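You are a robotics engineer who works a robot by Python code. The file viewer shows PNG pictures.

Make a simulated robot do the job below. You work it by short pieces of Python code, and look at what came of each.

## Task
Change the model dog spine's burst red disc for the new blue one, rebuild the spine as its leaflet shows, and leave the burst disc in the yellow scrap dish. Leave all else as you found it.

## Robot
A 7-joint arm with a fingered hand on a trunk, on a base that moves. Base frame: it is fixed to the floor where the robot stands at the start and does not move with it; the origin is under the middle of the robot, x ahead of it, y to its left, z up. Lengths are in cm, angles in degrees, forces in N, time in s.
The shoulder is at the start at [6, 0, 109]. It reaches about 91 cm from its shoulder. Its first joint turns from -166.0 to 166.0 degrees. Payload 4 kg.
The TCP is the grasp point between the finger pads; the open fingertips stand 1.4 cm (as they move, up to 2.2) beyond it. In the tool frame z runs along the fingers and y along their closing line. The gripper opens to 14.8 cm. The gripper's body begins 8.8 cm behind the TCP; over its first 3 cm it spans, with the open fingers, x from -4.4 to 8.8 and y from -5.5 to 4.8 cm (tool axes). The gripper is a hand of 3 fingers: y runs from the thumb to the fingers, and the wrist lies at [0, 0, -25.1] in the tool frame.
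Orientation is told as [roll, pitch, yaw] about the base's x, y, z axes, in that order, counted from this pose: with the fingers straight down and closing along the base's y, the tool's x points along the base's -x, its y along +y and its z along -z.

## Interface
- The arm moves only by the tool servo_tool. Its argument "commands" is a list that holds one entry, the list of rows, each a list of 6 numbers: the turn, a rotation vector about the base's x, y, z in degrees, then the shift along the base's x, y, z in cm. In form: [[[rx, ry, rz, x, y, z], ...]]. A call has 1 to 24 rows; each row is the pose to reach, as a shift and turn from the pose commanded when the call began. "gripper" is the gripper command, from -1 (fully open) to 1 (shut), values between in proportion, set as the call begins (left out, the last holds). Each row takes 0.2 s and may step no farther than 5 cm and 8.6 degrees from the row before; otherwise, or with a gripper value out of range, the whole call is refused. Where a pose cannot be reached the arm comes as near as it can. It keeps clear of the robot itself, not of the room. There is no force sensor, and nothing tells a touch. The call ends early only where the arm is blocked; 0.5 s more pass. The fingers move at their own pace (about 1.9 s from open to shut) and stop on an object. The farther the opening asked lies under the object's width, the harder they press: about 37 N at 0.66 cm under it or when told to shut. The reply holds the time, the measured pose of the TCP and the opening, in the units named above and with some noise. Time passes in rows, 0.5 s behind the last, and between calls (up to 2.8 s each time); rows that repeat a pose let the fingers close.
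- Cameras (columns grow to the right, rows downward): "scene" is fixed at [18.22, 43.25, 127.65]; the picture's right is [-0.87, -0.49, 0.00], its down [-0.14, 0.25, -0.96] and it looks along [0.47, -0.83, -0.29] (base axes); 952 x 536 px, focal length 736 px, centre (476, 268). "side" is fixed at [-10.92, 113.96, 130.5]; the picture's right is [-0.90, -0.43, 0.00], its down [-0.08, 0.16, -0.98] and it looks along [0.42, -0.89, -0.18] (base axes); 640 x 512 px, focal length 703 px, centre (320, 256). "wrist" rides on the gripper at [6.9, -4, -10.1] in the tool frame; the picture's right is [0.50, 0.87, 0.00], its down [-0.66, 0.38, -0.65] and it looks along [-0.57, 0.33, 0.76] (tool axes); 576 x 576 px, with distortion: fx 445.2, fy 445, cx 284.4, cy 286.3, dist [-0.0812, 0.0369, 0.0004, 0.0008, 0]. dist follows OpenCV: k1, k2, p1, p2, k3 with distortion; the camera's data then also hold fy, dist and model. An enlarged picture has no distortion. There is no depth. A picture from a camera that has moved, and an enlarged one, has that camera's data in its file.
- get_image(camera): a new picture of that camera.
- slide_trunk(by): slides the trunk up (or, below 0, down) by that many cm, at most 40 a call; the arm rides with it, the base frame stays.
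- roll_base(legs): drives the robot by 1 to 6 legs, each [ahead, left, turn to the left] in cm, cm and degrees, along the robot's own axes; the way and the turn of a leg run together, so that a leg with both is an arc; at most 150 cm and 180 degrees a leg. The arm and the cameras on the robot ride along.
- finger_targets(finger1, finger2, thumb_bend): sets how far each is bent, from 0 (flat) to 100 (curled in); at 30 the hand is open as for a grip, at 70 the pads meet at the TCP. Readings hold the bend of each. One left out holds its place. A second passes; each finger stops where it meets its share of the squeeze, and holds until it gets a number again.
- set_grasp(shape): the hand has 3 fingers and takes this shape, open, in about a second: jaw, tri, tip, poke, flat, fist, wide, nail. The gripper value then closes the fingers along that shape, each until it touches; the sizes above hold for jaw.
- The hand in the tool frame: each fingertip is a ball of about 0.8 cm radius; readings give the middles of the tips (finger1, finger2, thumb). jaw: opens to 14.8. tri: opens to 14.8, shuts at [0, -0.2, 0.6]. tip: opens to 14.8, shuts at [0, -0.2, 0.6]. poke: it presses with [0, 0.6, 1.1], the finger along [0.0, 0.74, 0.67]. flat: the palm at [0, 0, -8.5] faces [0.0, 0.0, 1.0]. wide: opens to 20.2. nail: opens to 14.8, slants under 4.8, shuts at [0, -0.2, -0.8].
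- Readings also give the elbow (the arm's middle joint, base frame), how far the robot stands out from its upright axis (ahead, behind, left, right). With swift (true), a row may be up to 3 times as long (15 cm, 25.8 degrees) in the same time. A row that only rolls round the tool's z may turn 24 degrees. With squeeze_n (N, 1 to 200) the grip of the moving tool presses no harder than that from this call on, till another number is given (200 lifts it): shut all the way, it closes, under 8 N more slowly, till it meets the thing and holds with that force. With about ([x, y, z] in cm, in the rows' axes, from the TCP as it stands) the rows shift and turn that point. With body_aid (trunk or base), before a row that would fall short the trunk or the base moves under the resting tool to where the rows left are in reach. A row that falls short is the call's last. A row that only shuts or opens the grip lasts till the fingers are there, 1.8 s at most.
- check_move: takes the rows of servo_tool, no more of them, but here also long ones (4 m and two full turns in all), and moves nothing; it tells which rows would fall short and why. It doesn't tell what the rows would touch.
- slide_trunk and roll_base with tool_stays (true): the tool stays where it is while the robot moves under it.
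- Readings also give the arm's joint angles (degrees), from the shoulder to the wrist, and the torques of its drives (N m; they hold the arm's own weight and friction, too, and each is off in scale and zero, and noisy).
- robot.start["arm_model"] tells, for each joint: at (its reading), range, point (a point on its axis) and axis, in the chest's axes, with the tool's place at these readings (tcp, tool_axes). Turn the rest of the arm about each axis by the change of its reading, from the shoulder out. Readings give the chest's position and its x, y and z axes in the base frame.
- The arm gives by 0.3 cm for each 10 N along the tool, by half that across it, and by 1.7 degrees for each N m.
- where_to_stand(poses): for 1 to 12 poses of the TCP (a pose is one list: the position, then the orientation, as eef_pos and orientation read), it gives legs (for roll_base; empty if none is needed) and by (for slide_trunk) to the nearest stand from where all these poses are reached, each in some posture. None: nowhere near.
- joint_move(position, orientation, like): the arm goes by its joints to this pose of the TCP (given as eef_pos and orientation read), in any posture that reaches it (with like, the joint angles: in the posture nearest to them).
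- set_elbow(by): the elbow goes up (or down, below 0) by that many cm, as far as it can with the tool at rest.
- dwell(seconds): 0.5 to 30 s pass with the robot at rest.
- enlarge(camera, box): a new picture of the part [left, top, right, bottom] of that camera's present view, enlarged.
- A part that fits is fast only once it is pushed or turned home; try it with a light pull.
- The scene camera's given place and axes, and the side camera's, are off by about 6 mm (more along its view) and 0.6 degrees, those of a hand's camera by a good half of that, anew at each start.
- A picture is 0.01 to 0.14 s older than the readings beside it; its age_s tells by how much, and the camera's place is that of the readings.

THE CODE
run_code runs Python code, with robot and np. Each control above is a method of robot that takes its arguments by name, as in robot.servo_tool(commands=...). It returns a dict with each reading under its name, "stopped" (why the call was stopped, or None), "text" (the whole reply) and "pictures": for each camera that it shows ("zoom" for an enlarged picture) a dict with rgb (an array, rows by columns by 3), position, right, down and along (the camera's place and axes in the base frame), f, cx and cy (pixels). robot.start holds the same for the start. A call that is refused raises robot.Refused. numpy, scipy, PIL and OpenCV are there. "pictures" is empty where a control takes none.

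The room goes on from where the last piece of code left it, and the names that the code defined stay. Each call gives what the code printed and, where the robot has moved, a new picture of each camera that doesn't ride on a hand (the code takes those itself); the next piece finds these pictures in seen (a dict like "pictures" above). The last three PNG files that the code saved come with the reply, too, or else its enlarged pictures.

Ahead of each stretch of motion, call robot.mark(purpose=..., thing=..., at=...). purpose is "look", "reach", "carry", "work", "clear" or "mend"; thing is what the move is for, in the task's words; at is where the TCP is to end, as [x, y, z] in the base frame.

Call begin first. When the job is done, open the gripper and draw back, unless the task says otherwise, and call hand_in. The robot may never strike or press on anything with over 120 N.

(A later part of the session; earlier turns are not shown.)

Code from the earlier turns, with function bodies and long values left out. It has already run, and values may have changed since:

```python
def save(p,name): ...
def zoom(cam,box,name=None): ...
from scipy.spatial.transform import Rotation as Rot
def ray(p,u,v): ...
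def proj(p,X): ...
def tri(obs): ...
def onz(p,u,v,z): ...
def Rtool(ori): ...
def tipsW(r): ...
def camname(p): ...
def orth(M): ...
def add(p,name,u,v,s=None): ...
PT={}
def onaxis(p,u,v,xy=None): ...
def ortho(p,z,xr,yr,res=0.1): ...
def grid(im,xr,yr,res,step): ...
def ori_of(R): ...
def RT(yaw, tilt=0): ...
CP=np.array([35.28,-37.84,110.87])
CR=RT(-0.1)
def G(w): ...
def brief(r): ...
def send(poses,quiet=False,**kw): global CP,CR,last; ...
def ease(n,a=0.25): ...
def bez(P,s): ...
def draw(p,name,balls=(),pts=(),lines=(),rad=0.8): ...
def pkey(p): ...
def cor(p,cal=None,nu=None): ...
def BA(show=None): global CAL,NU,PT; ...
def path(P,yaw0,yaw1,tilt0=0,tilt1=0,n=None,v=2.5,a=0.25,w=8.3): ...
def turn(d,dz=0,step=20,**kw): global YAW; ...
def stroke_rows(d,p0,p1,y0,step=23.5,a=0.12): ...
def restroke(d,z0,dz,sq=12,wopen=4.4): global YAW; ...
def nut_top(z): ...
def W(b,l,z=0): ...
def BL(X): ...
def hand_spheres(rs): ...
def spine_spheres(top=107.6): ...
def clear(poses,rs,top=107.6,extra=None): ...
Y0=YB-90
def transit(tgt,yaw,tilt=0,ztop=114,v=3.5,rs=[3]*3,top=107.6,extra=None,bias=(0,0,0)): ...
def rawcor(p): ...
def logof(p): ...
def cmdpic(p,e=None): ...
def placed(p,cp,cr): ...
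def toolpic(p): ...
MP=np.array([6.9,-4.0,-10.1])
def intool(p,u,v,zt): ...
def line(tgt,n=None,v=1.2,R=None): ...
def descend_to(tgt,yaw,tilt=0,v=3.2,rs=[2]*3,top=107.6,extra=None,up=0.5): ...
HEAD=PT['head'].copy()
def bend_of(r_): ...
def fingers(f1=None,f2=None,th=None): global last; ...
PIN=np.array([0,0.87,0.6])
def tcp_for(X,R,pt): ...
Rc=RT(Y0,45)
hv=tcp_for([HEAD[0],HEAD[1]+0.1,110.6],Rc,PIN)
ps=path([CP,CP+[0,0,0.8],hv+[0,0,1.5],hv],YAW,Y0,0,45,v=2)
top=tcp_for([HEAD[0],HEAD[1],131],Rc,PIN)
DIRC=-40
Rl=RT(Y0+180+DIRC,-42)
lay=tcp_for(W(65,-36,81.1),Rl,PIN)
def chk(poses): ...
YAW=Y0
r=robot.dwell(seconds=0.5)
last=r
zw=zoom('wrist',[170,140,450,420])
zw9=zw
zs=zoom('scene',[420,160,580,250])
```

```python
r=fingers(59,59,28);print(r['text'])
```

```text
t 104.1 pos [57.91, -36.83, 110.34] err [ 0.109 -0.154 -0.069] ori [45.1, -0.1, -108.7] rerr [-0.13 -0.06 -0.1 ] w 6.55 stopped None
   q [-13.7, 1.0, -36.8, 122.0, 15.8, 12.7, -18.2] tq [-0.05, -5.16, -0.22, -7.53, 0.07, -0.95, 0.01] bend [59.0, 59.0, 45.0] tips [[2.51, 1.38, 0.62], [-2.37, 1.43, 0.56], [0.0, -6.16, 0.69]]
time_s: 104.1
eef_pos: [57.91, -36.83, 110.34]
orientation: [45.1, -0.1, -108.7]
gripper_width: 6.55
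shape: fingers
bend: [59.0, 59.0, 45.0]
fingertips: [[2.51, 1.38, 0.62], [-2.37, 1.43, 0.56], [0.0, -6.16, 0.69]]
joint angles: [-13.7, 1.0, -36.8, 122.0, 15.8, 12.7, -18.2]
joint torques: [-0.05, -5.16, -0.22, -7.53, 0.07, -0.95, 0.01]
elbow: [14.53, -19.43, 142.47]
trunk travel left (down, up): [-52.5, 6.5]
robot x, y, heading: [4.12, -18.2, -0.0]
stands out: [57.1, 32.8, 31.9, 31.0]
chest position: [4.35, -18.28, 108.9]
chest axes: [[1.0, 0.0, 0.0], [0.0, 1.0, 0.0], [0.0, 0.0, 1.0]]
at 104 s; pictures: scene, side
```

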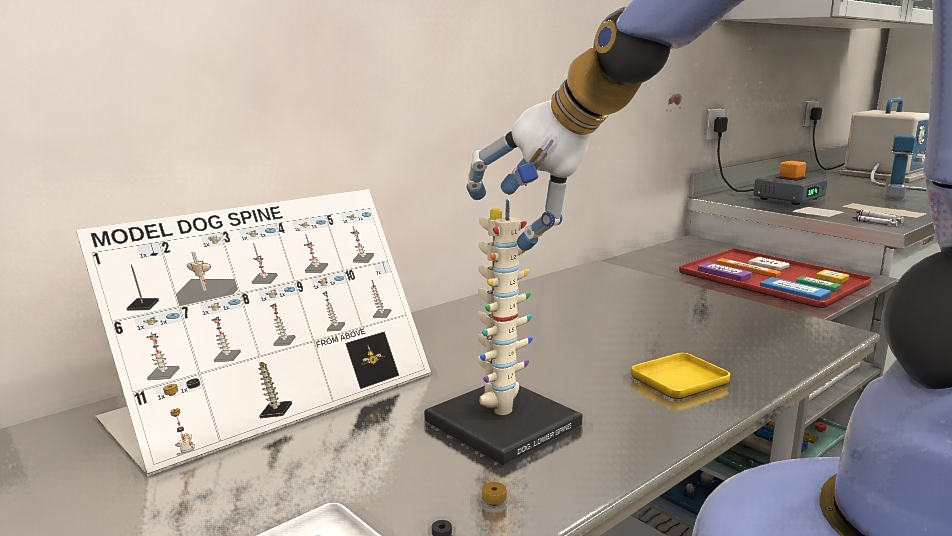

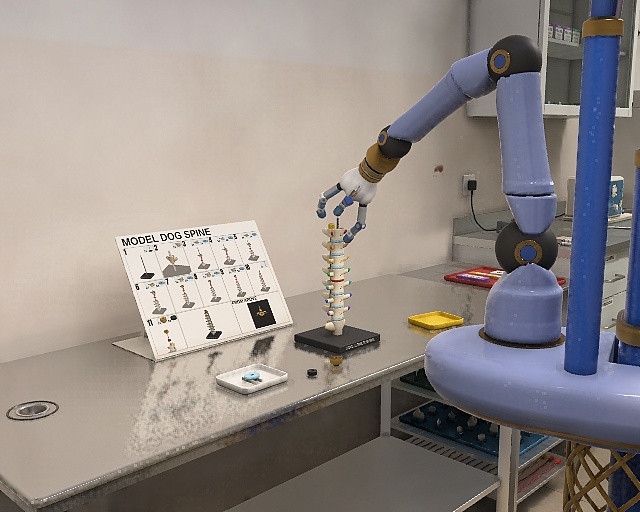

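```python
STUD=PT['studtop'].copy()
def hand_err(p,obs):
    """true minus commanded position of the hand, across the line of sight (obs: known point,u,v); along it: from the readings"""
    q=placed(p,CP,CR);A=np.eye(3)/0.15**2;b=A@(0.5*(np.array(last['eef_pos'])-CP)+0.5*(p['position']-(CP+CR@MP)))
    for X,u,v in obs:
        o,d=ray(q,u,v);M=(np.eye(3)-np.outer(d,d))/0.04**2;A=A+M;b=b+M@(X-o)
    return np.linalg.solve(A,b)
E=hand_err(zw9,[(STUD,201,251)]);print(E,BL(E),zw9['position']-(CP+CR@MP))
Hd=np.array([HEAD[0],HEAD[1],108.2])
tg=tcp_for(Hd,Rc,PIN)-E
r=send(line(tg,v=0.7),squeeze_n=200)
zw=zoom('wrist',[220,160,440,380]);draw(zw,'b.png',pts=[PT['studtop'],PT['head']]);zw10=zw
zs=zoom('scene',[420,160,580,250]);draw(zs,'c.png',balls=tipsW(r),pts=[PT['studtop'],PT['head']])
```

```text
[-0.086 -0.333  0.086] [ 0.024 -0.343  0.086] [ 0.028 -0.223  0.098]
t 105.4 pos [57.77, -36.49, 107.9] err [-0.117 -0.046 -0.023] ori [45.1, -0.1, -108.7] rerr [-0.13 -0.06 -0.1 ] w 8.93 stopped None
   q [-9.9, 3.3, -33.2, 124.7, 30.5, 8.6, -32.2] tq [0.22, -5.86, -0.3, -6.93, 0.13, -0.92, -0.08] bend [59.0, 59.0, 31.0] tips [[2.51, 1.38, 0.62], [-2.37, 1.43, 0.56], [-0.02, -8.64, 0.46]]
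at 105 s; pictures: scene, side, b.png, c.png
```

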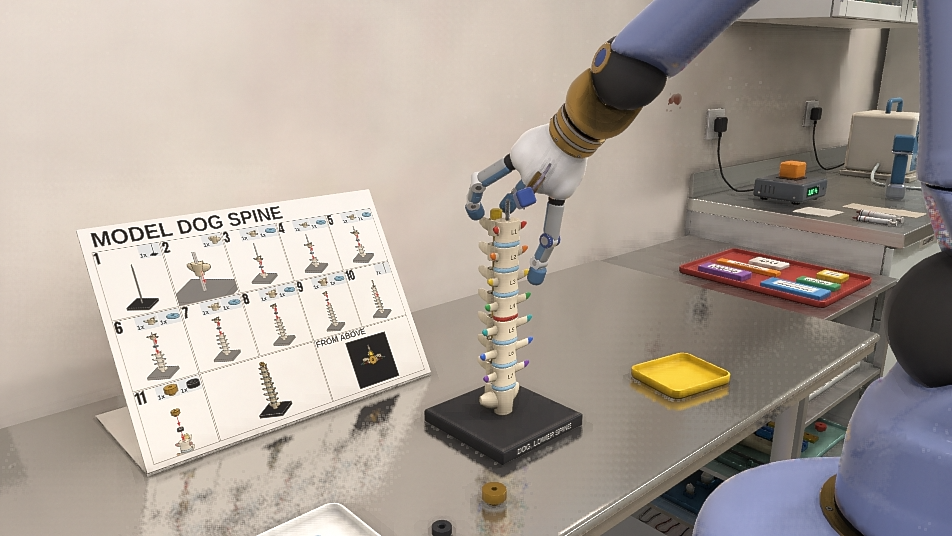

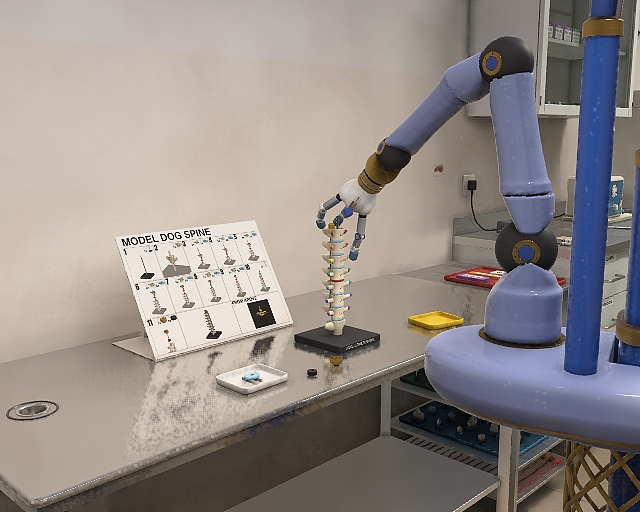

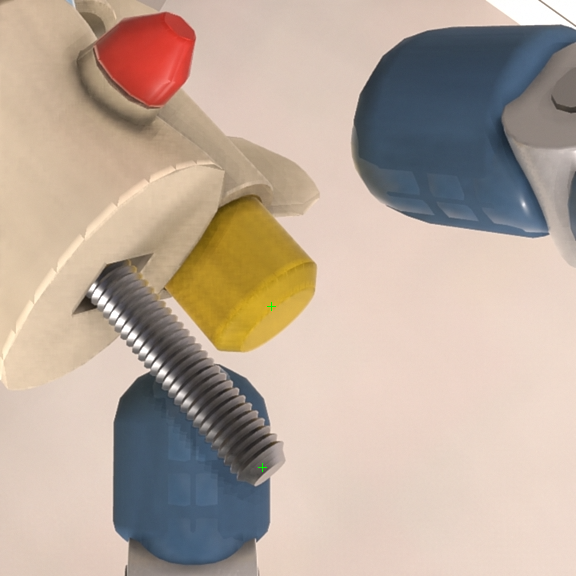

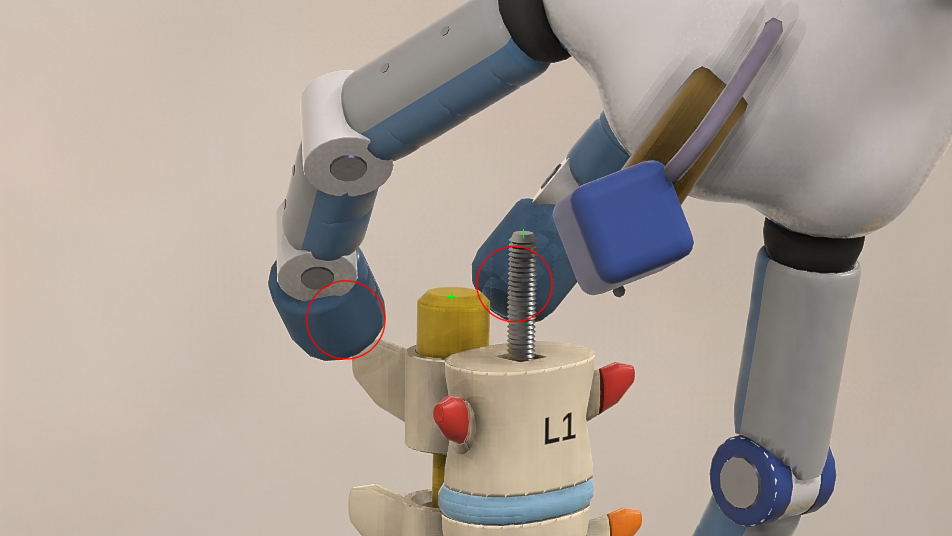

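```python
E=hand_err(zw10,[(STUD,268,465)]);print(E,BL(E),zw10['position']-(CP+CR@MP))
print('pinch point - target (b,l,z)',BL(CP+E+CR@PIN-Hd))
q=placed(zw10,CP+E,CR);print('head top seen at',BL(onaxis and (lambda o,d:o+d*((HEAD-o)@d))(*ray(q,276,314))-HEAD))
```

```text
[-0.191 -0.249  0.099] [-0.102 -0.297  0.099] [-0.068 -0.286  0.064]
pinch point - target (b,l,z) [-0.126  0.046  0.012]
head top seen at [-0.014 -0.051  0.057]
at 105 s; pictures: none, as the robot has not moved
```

```python
r=send(line(CP+W(0.11,-0.05,-0.08),n=2),squeeze_n=8)
r=fingers(66,66)
zw=zoom('wrist',[220,160,440,380]);draw(zw,'b.png');zw11=zw
zs=zoom('scene',[420,160,580,250]);draw(zs,'c.png',balls=tipsW(r))
```

```text
t 106.3 pos [58.0, -36.7, 107.93] err [ 0.025 -0.174  0.087] ori [45.1, -0.1, -108.7] rerr [-0.13 -0.06 -0.1 ] w 9.2 stopped None
   q [-9.4, 3.5, -32.8, 124.5, 31.5, 8.8, -33.2] tq [0.5, -5.29, -0.13, -7.3, 0.1, -0.95, 0.0] bend [59.0, 59.0, 31.0] tips [[2.51, 1.38, 0.62], [-2.37, 1.43, 0.56], [-0.02, -9.04, 0.26]]
t 107.6 pos [58.01, -36.71, 107.91] err [ 0.035 -0.184  0.067] ori [45.1, -0.1, -108.7] rerr [-0.13 -0.06 -0.1 ] w 8.58 stopped None
   q [-9.3, 3.5, -32.7, 124.5, 31.7, 8.7, -33.4] tq [0.06, -5.57, -0.42, -7.27, 0.09, -0.71, -0.04] bend [65.0, 65.0, 30.0] tips [[1.52, 0.91, 0.65], [-1.47, 0.86, 0.56], [-0.01, -9.11, 0.33]]
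at 108 s; pictures: scene, side, b.png, c.png
```

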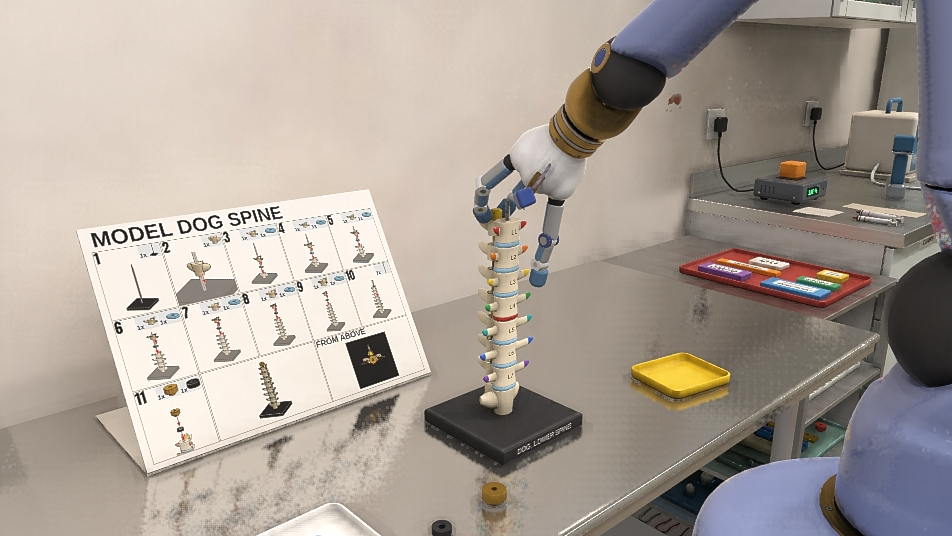

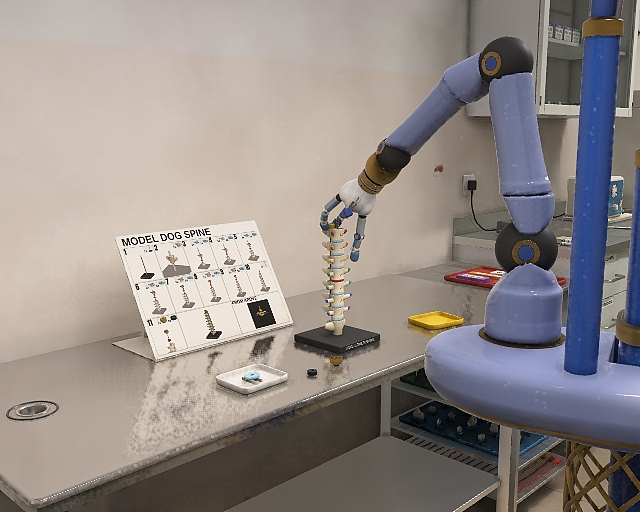

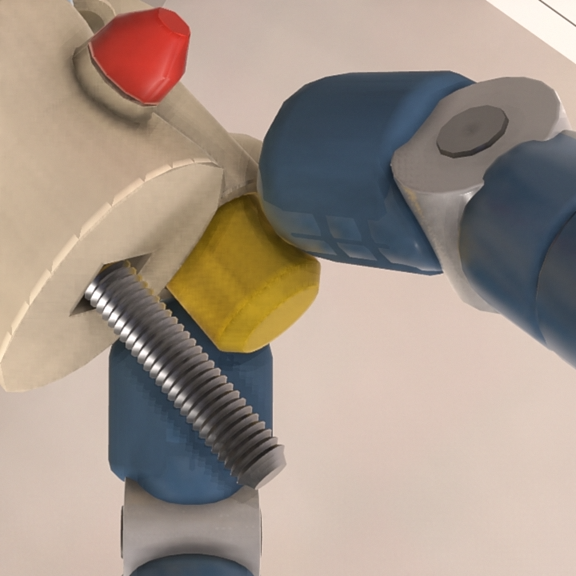

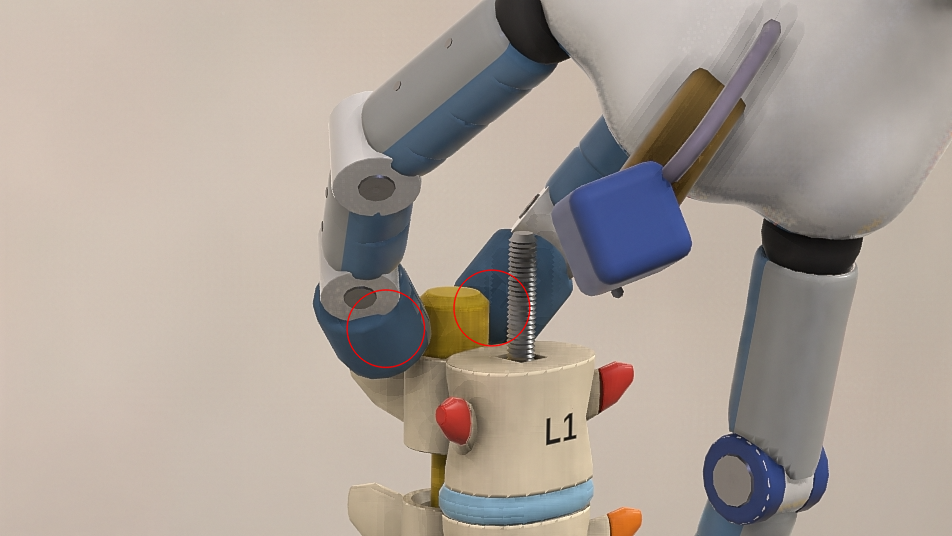

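```python
def head_in_hand(p,u,v,r):
    T=np.array(r['fingertips']);mid=(T[0]+T[1])/2
    o,d=ray(toolpic(p),u,v);X=o+d*(mid[0]-o[0])/d[0]
    return BL(CR@(X-mid))
print('head top from pinch middle (b,l,z)',head_in_hand(zw11,280,315,r))
robot.mark(purpose='carry',thing='yellow cord of the spine',at=list(lay))
r=send(line(CP+[0,0,3.0],v=1.0))
zw=zoom('wrist',[220,160,440,380]);draw(zw,'b.png');zw12=zw
zs=zoom('scene',[420,150,580,240]);draw(zs,'c.png',balls=tipsW(r))
zd=zoom('side',[285,180,395,268]);draw(zd,'a.png',balls=tipsW(r))
```

```text
head top from pinch middle (b,l,z) [-0.046  0.     0.508]
t 109.0 pos [58.03, -36.52, 110.94] err [0.055 0.006 0.097] ori [45.1, -0.1, -108.7] rerr [-0.13 -0.06 -0.1 ] w 8.57 stopped None
   q [-14.9, 0.6, -37.5, 121.3, 12.9, 13.5, -15.1] tq [0.11, -5.11, -0.1, -7.57, 0.0, -1.08, 0.03] bend [66.0, 65.0, 30.0] tips [[1.29, 0.92, 0.59], [-1.43, 0.78, 0.59], [-0.01, -9.11, 0.33]]
at 109 s; pictures: scene, side, b.png, c.png, a.png
```

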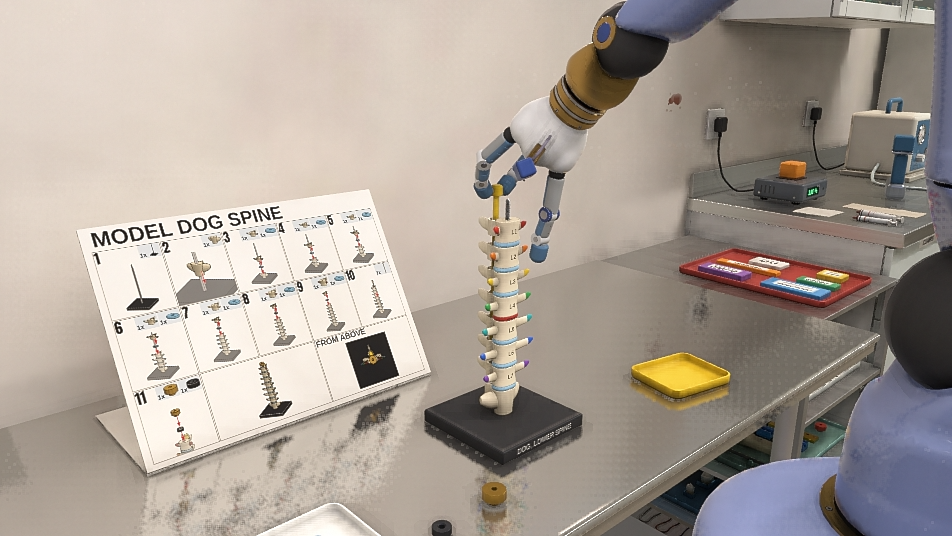

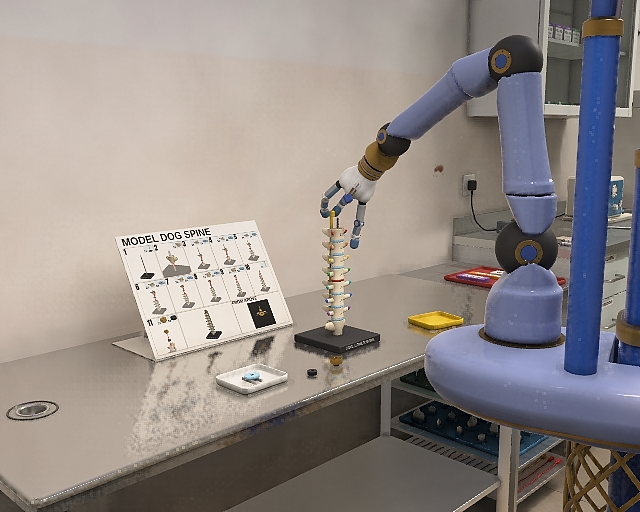

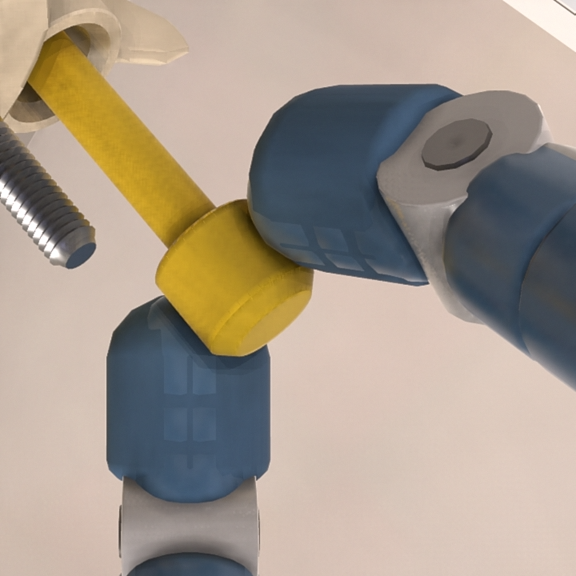

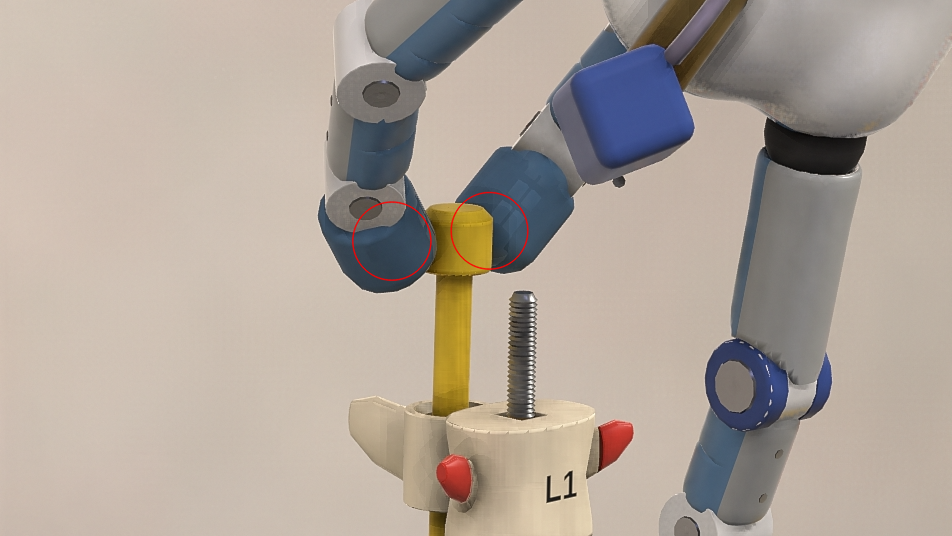

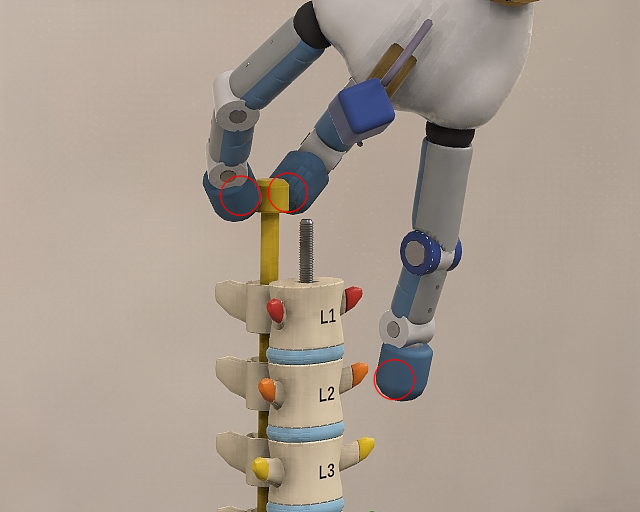

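```python
print('head top from pinch middle (b,l,z)',head_in_hand(zw12,274,318,r))
r=send(line(CP+[0,0,14.0],v=2.0))
zw=zoom('wrist',[220,160,440,380]);draw(zw,'b.png');zw13=zw
zs=zoom('scene',[400,50,640,280]);draw(zs,'c.png',balls=tipsW(r))
zd=zoom('side',[285,200,395,288]);draw(zd,'a.png',balls=tipsW(r))
```

```text
head top from pinch middle (b,l,z) [ 0.001 -0.     0.487]
t 111.3 pos [57.99, -36.65, 124.9] err [ 0.015 -0.124  0.057] ori [45.0, -0.1, -108.7] rerr [-0.09  0.03 -0.1 ] w 8.57 stopped None
   q [-13.8, -6.0, -33.1, 101.7, -3.3, 38.2, 0.0] tq [0.19, -4.1, 0.24, -8.18, 0.05, -1.14, -0.04] bend [66.0, 65.0, 30.0] tips [[1.29, 0.92, 0.59], [-1.43, 0.78, 0.59], [-0.01, -9.11, 0.33]]
at 111 s; pictures: scene, side, b.png, c.png, a.png
```

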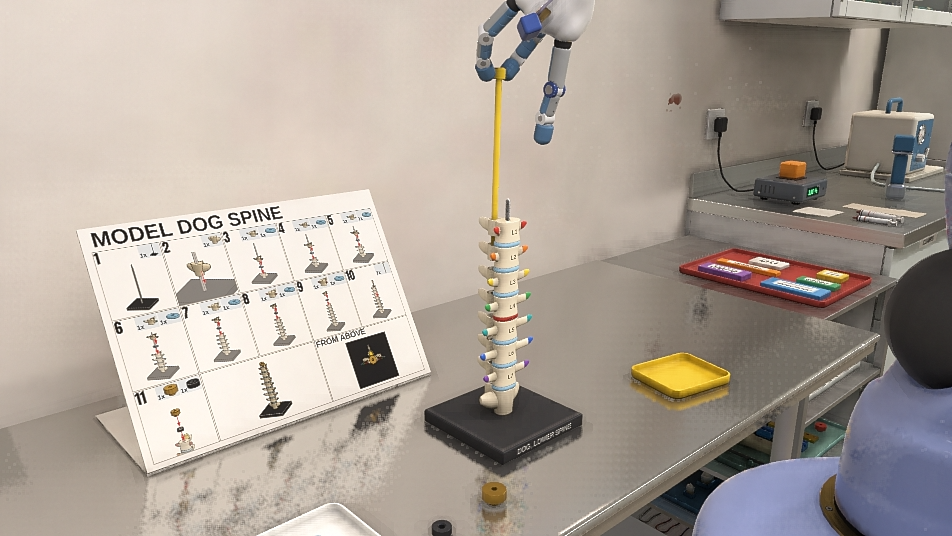

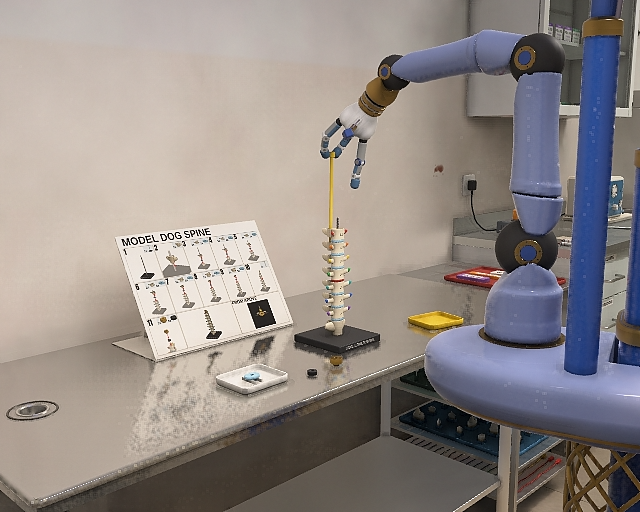

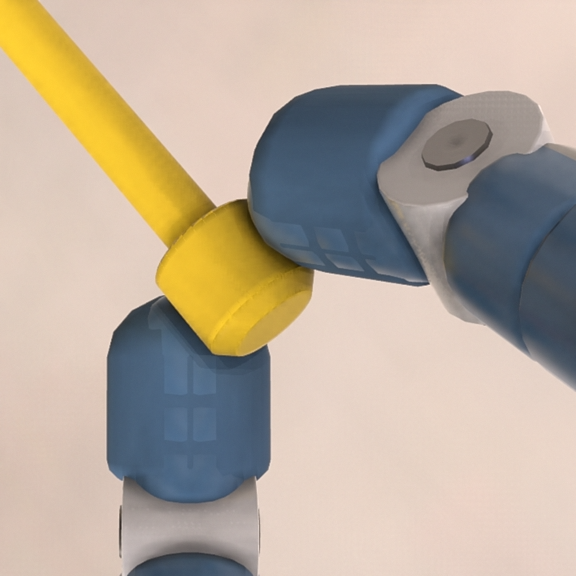

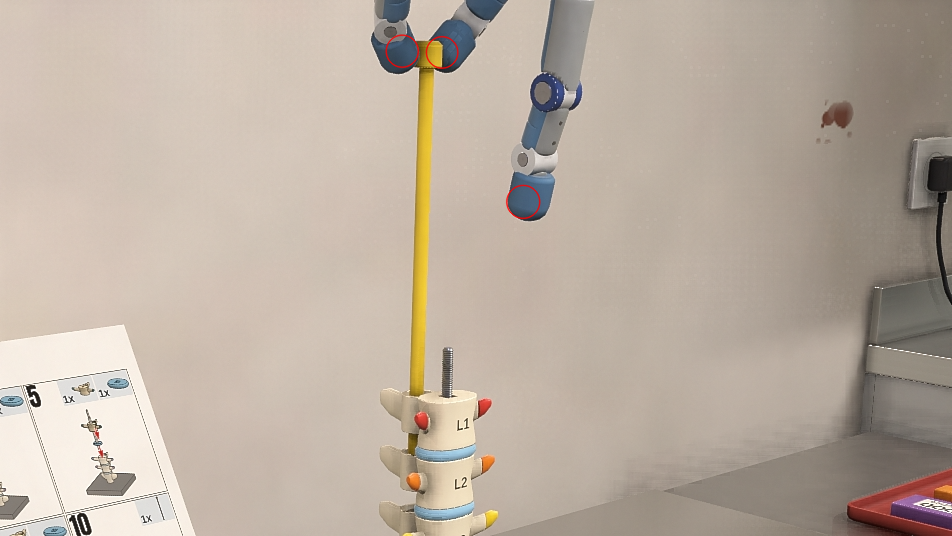

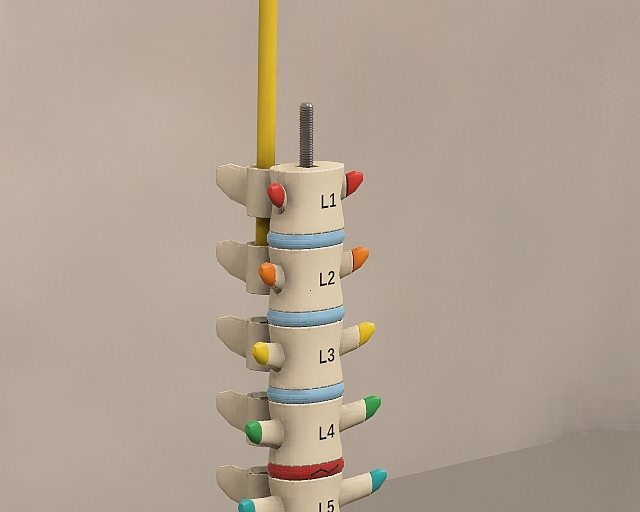

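```python
CD=np.array([0,-np.sin(np.radians(45)),np.cos(np.radians(45))])
PIN=np.array([-0.05,0.85,0.59])
cordS=np.array([np.r_[PIN+CD*t,0.4] for t in np.arange(2,22.9,0.7)])
P0=CP+CR@PIN
A=[(bez([P0,P0+[0,0,6],P0+[0,0,8.3],P0+[0,0,8.5],P0+W(0,-5,8.3)],s),CR) for s in ease(11,0.2)]
A=[(tcp_for(p,R,PIN),R) for p,R in A]
clear(A,[1.6,1.6,9.1],extra=cordS[:1]);print([BL(p+R@(PIN+22.8*CD)).round(1) for p,R in A])
P1=P0+W(0,-5,8.3);P2=W(65,-36,93)
YL=Y0+140
B=path([P1,P1+W(-1,-12,0),W(65,-36,120),P2],Y0,YL,45,-18,v=3.5)
B=[(tcp_for(p,R,PIN),R) for p,R in B];print(len(B))
clear(B,[1.6,1.6,9.1],extra=cordS);print([BL(p+R@(PIN+22.8*CD)).round(0) for p,R in B][::2])
chk((A+B)[1::2])
```

```text
clear spine [ 9.  10.6 12.3 13.6 14.5 15.2 15.7 15.9 16.2 16.4 16.5] min over table 37.95
[array([ 67.6, -16.2, 103.1]), array([ 67.6, -16.2, 104.9]), array([ 67.6, -16.2, 106.7]), array([ 67.6, -16.2, 108.1]), array([ 67.6, -16.4, 109.1]), array([ 67.6, -16.6, 109.8]), array([ 67.6, -17.1, 110.3]), array([ 67.6, -17.9, 110.5]), array([ 67.6, -19.1, 110.6]), array([ 67.6, -20.5, 110.6]), array([ 67.6, -21.2, 110.5])]
24
clear spine [ 4.6  4.7  5.4  6.7  8.6 10.8 13.1 15.3 17.  18.4 19.2 19.5 18.8 17.7 16.7 15.5 14.2 12.8 11.4 10.4  9.5  8.8  8.3  8.2] min over table 2.48
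[array([ 67., -22., 111.]), array([ 65., -24., 111.]), array([ 63., -28., 110.]), array([ 62., -32., 109.]), array([ 61., -37., 108.]), array([ 61., -42., 105.]), array([ 63., -46., 102.]), array([ 65., -49.,  99.]), array([ 69., -51.,  94.]), array([ 73., -52.,  89.]), array([ 77., -51.,  85.]), array([ 80., -49.,  83.])]
would fall short: row 10, 11, 12 (row 10: joint 6 at its end (1 is at the shoulder); short by 0.5 cm and 2.0 degrees; another posture of the arm reaches the last pose; with body_aid the robot looks for a place from which the rows are in reach)
fingertips at the last pose, as now bent (base frame): [[49.0, -55.6, 93.8], [51.4, -54.3, 93.8], [54.8, -63.1, 97.0]]
at 111 s; pictures: scene, side
```

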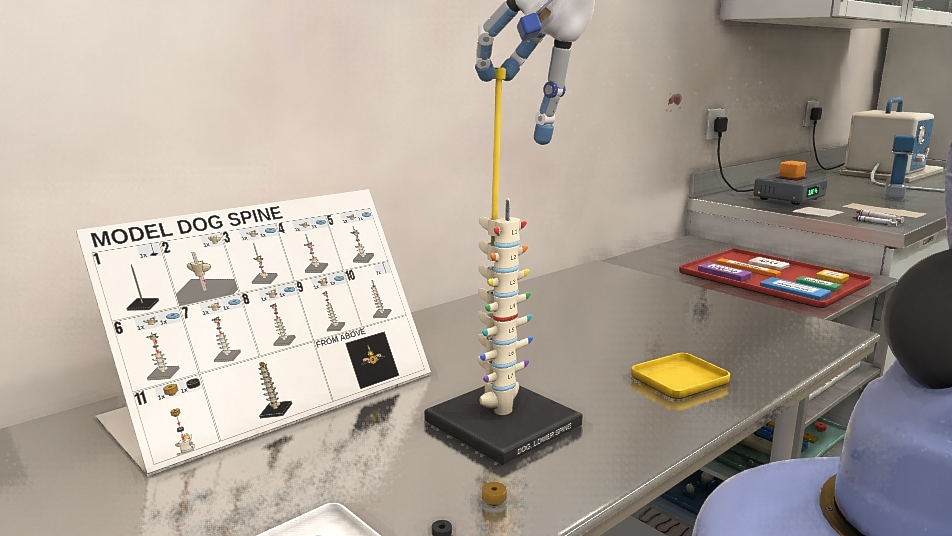

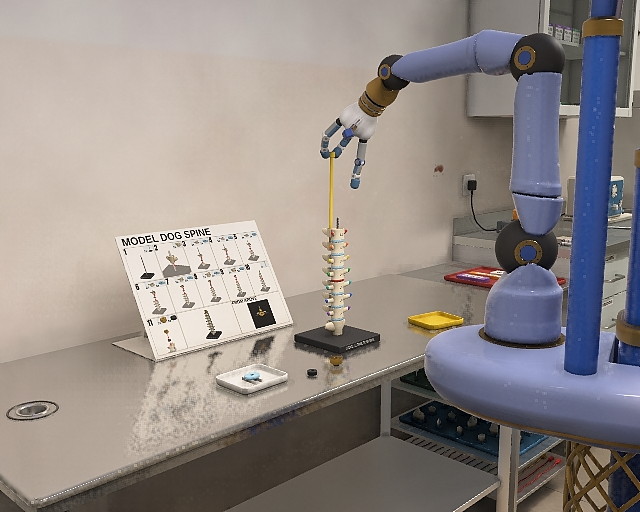

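```python
B=path([P1,P1+W(-2,-11,-5),W(62,-36,108),W(64,-36,103),P2],Y0,YL,45,-18,v=3.8)
B=[(tcp_for(p,R,PIN),R) for p,R in B];print(len(B))
clear(B,[1.6,1.6,9.1],extra=cordS);print([BL(p+R@(PIN+22.8*CD)).round(0) for p,R in B][::2])
chk((A+B)[::2]+[(lay,Rl)])
```

```text
21
clear spine [ 4.4  4.4  5.4  7.6 10.4 12.8 14.5 15.5 15.  14.3 13.9 14.  14.  13.2 12.3 11.3 10.3  9.5  8.7  8.3  8.2] min over table 2.48
[array([ 67., -22., 110.]), array([ 64., -25., 109.]), array([ 61., -30., 105.]), array([ 59., -36., 101.]), array([ 59., -42.,  96.]), array([ 60., -46.,  92.]), array([ 63., -50.,  89.]), array([ 68., -52.,  86.]), array([ 73., -52.,  84.]), array([ 78., -51.,  83.]), array([ 81., -49.,  83.])]
every row is in reach
fingertips at the last pose, as now bent (base frame): [[49.0, -55.6, 81.1], [51.5, -54.2, 81.1], [53.9, -61.1, 88.0]]
at 111 s; pictures: scene, side
```

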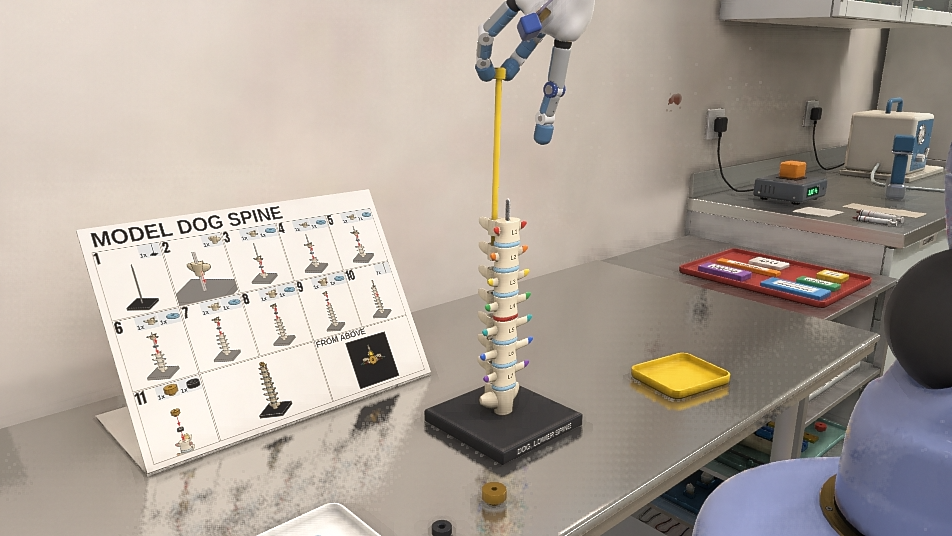

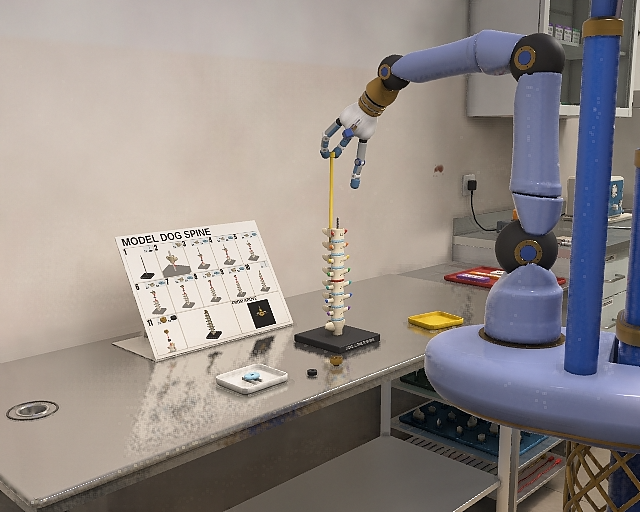

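```python
Pm=W(63.5,-34.5,105)
B1=path([P1,P1+W(-1.5,-8,-3),W(63,-33,116),Pm],Y0,Y0+80,45,8,v=3.8)
B1=[(tcp_for(p,R,PIN),R) for p,R in B1];print(len(B1))
clear(B1,[1.6,1.6,9.1],extra=cordS)
r=send(A[:10]+B1);YAW=Y0+80;TILT=8
zw=zoom('wrist',[220,160,440,380]);draw(zw,'b.png');zw14=zw
Pn=CP+CR@PIN
zs=zoom('scene',[480,180,800,400]);draw(zs,'c.png',balls=tipsW(r),lines=[[Pn,Pn+CR@CD*22]])
```

```text
12
clear spine [ 4.4  4.8  6.7  9.5 11.9 13.7 14.7 13.8 12.8 12.6 13.  13. ] min over table 6.79
t 116.1 pos [48.74, -53.87, 105.49] err [ 0.047 -0.131  0.024] ori [8.2, 0.0, -28.4] rerr [ 0.18 -0.1   0.2 ] w 8.59 stopped None
   q [22.7, 37.8, -40.5, 72.5, 30.9, 82.6, -124.8] tq [-0.33, -11.94, -3.01, -6.38, 0.02, 0.06, 0.0] bend [66.0, 65.0, 30.0] tips [[1.29, 0.92, 0.59], [-1.5, 1.0, 0.7], [-0.01, -9.11, 0.33]]
at 116 s; pictures: scene, side, b.png, c.png
```

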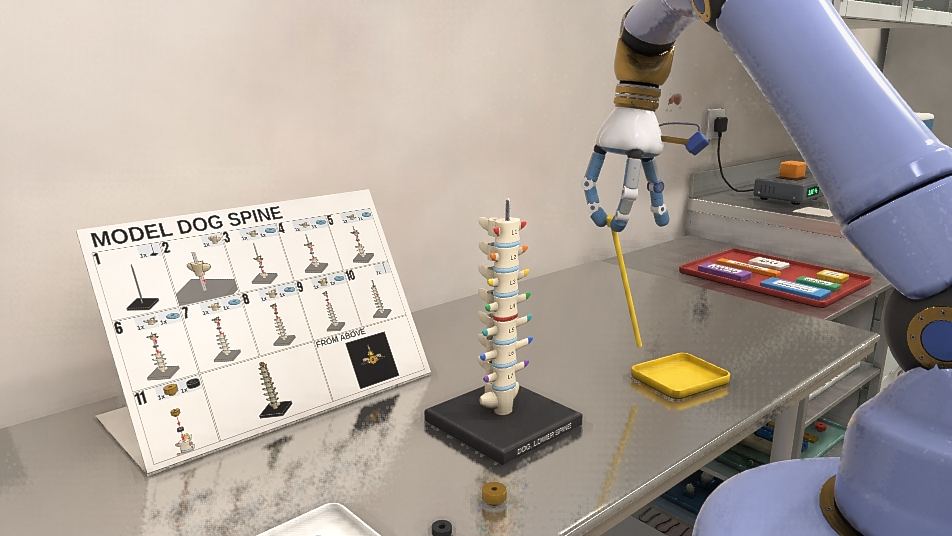

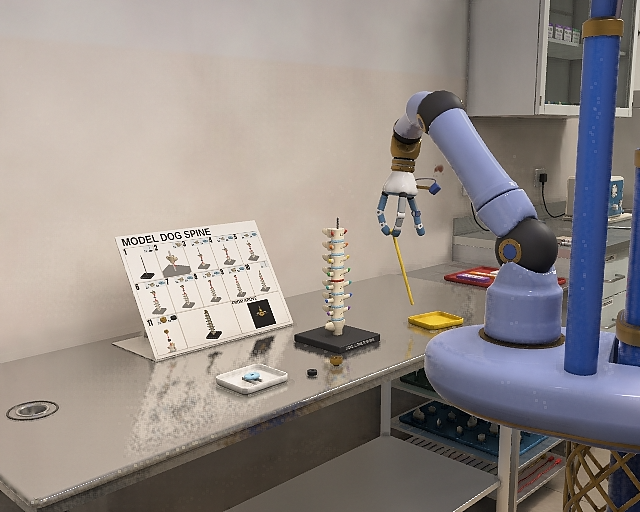

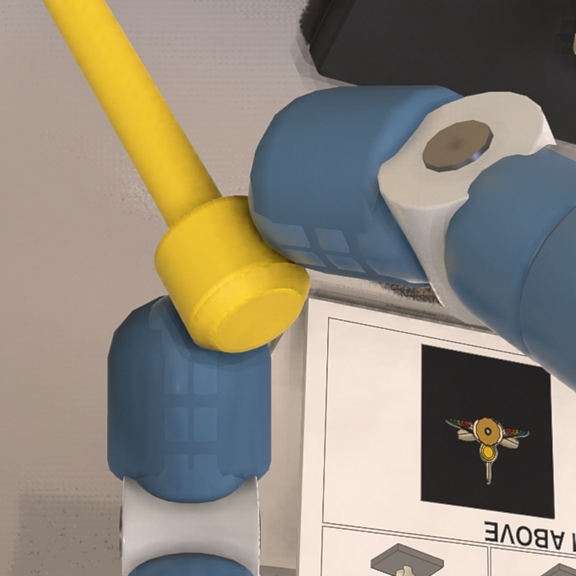

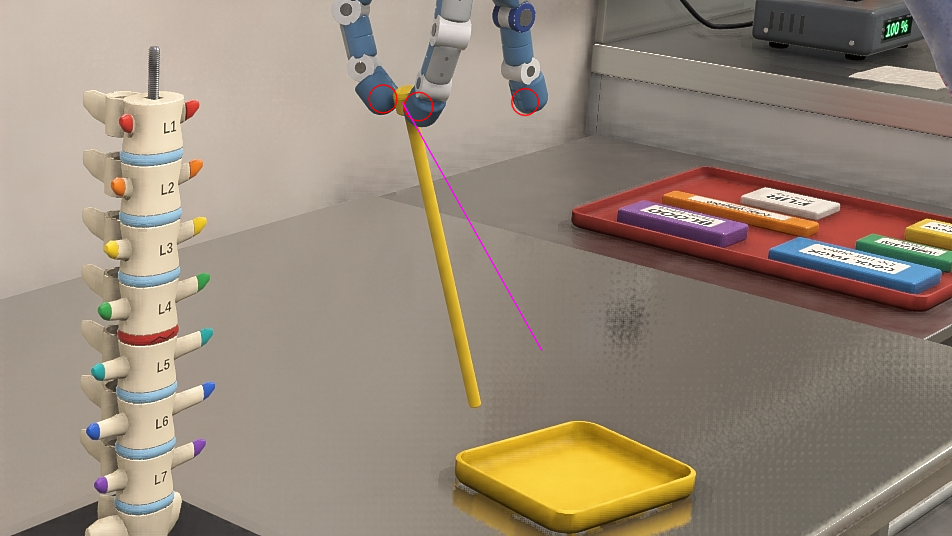

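```python
zs14=zs
def cordtip(p,u,v):
    o,d=ray(cor(p),u,v);n=CR[:,0];Pn=CP+CR@PIN
    X=o+d*((Pn-o)@n)/(d@n);return X,np.linalg.norm(X-Pn),np.degrees(np.arccos((Pn-X)[2]/np.linalg.norm(X-Pn)))
print(cordtip(zs14,475,405))
zd=zoom('side',[370,225,470,315]);save(zd,'a.png')
print(cordtip(seen['side'],412,303.5))
```

```text
(array([ 45.496, -59.706,  84.903]), np.float64(21.51908928718159), np.float64(20.94731475705422))
(array([ 45.546, -59.616,  85.344]), np.float64(21.070599102086707), np.float64(21.11253782320454))
at 116 s; pictures: a.png
```

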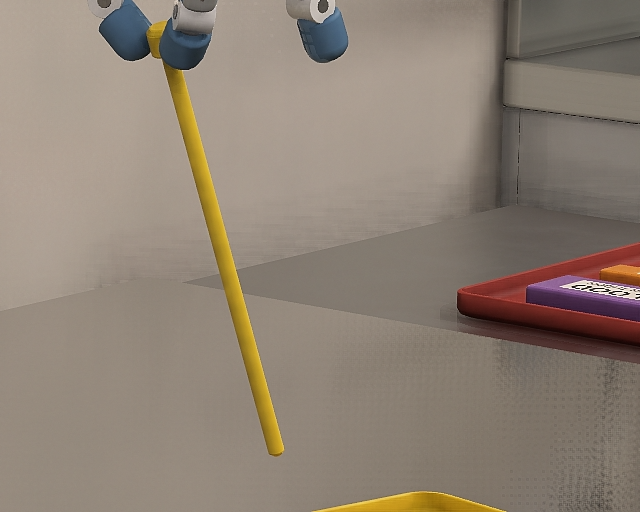

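```python
LC=21.4
dv=W(np.cos(np.radians(DIRC)),np.sin(np.radians(DIRC)))
HC=W(59.5,-32)
def arcpt(phi): return HC+dv*1.12*LC*(1-np.sin(np.radians(phi)))+[0,0,80.45+LC*np.cos(np.radians(phi))]
Pn=CP+CR@PIN
C1=path([Pn,Pn+W(4,-3,0),arcpt(12)+[0,0,1.5],arcpt(12)],YAW,YL,TILT,-14,v=2.5)
phis=12+(86-12)*ease(14,0.25)
C2=[(arcpt(f),RT(YL,-14-4*(f-12)/74)) for f in phis]
C=[(tcp_for(p,R,PIN),R) for p,R in C1+C2];print(len(C1),len(C),BL(arcpt(86)))
clear(C,[1.6,1.6,9.1]);chk(C)
```

```text
10 24 [ 59.545 -32.038  81.943]
clear spine [13.4 14.3 15.7 17.  18.3 19.4 20.2 20.6 20.3 20.  19.3 17.9 16.  13.7 11.6  9.8  8.2  7.1  6.   5.8  5.6  5.5  5.6  5.7] min over table 1.05
every row is in reach
fingertips at the last pose, as now bent (base frame): [[45.1, -50.1, 81.9], [47.5, -48.6, 81.9], [51.1, -57.4, 85.3]]
at 116 s; pictures: scene, side
```

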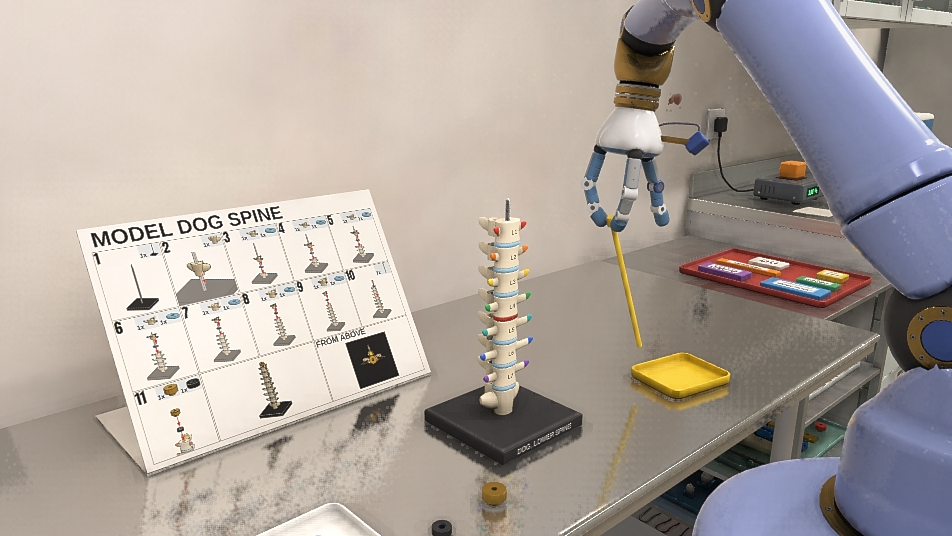

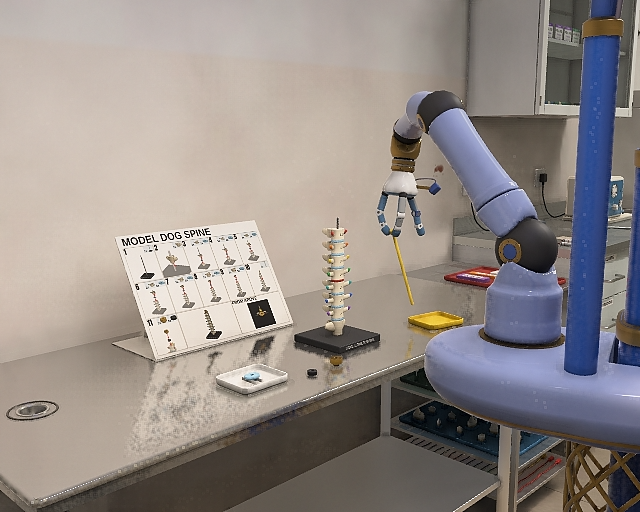

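```python
r=send(C);YAW=YL;TILT=-18
zw=zoom('wrist',[220,160,440,380]);draw(zw,'b.png');zw15=zw
zs=zoom('scene',[500,310,690,420]);draw(zs,'c.png',balls=tipsW(r))
```

```text
t 121.4 pos [46.47, -49.94, 82.9] err [-0.029 -0.023  0.133] ori [-17.8, 0.1, 31.5] rerr [0.12 0.19 0.1 ] w 8.41 stopped None
   q [30.8, 36.8, -8.7, 116.6, -7.5, 10.4, -151.2] tq [0.16, -11.01, -0.74, -4.97, -0.01, -0.38, -0.09] bend [66.0, 65.0, 30.0] tips [[1.43, 0.71, 0.61], [-1.54, 0.83, 0.64], [-0.01, -9.11, 0.33]]
at 121 s; pictures: scene, side, b.png, c.png
```

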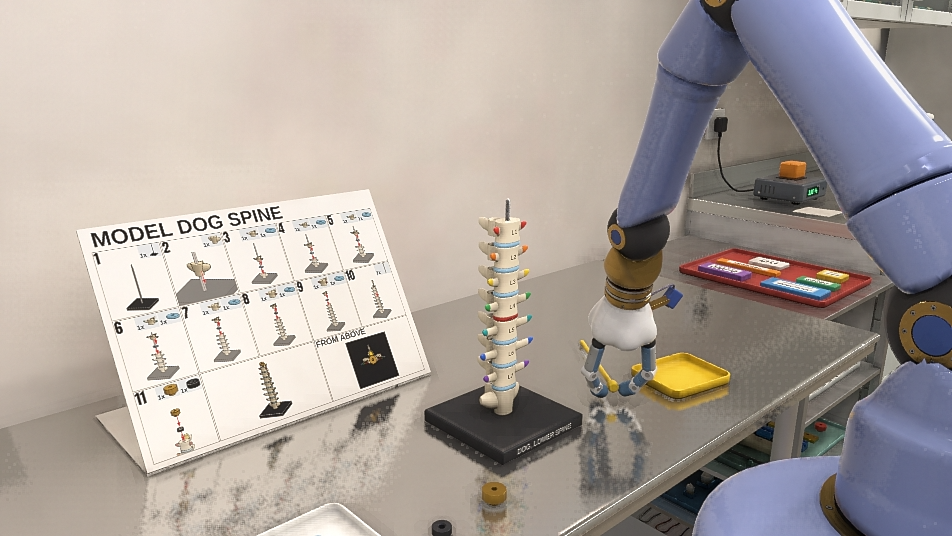

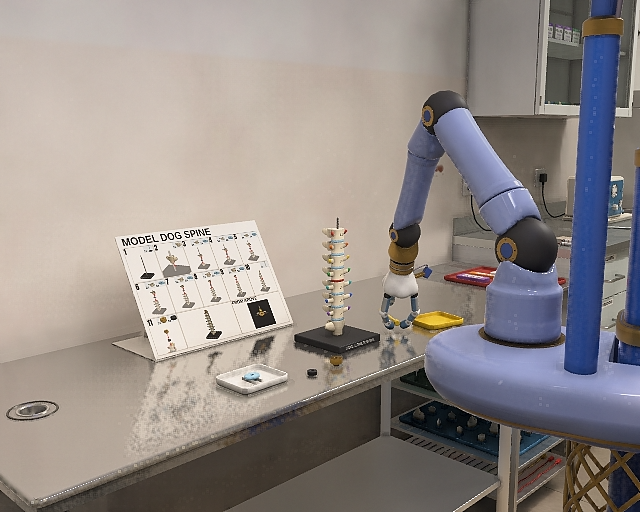

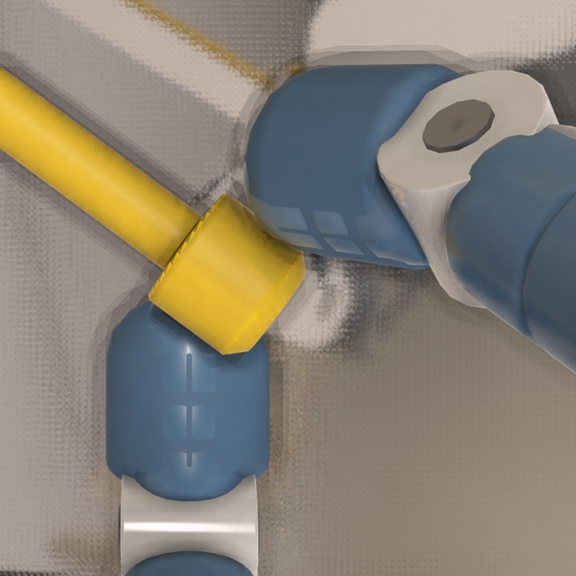

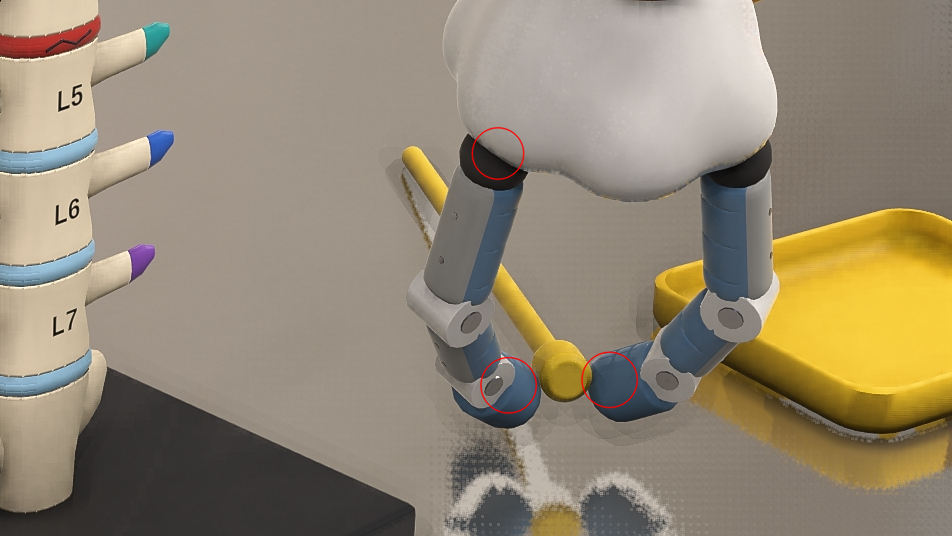

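```python
r=send(line(CP+[0,0,-1.05],n=4))
zw=zoom('wrist',[220,160,440,380]);draw(zw,'b.png');zw16=zw
zs=zoom('scene',[540,345,690,430]);draw(zs,'c.png',balls=tipsW(r));print(tipsW(r))
zd=zoom('side',[350,280,460,368]);draw(zd,'a.png',balls=tipsW(r))
```

```text
t 122.6 pos [46.6, -49.96, 81.77] err [ 0.101 -0.043  0.053] ori [-17.8, 0.1, 31.5] rerr [0.12 0.19 0.1 ] w 8.47 stopped None
   q [30.8, 38.5, -8.7, 116.4, -7.7, 9.0, -150.9] tq [0.19, -10.64, -0.72, -4.77, -0.03, -0.45, 0.01] bend [66.0, 66.0, 30.0] tips [[1.29, 0.83, 0.6], [-1.43, 0.77, 0.6], [-0.01, -9.11, 0.33]]
[[ 45.182 -50.117  80.947]
 [ 47.531 -48.745  80.961]
 [ 51.197 -57.434  84.241]]
at 123 s; pictures: scene, side, b.png, c.png, a.png
```

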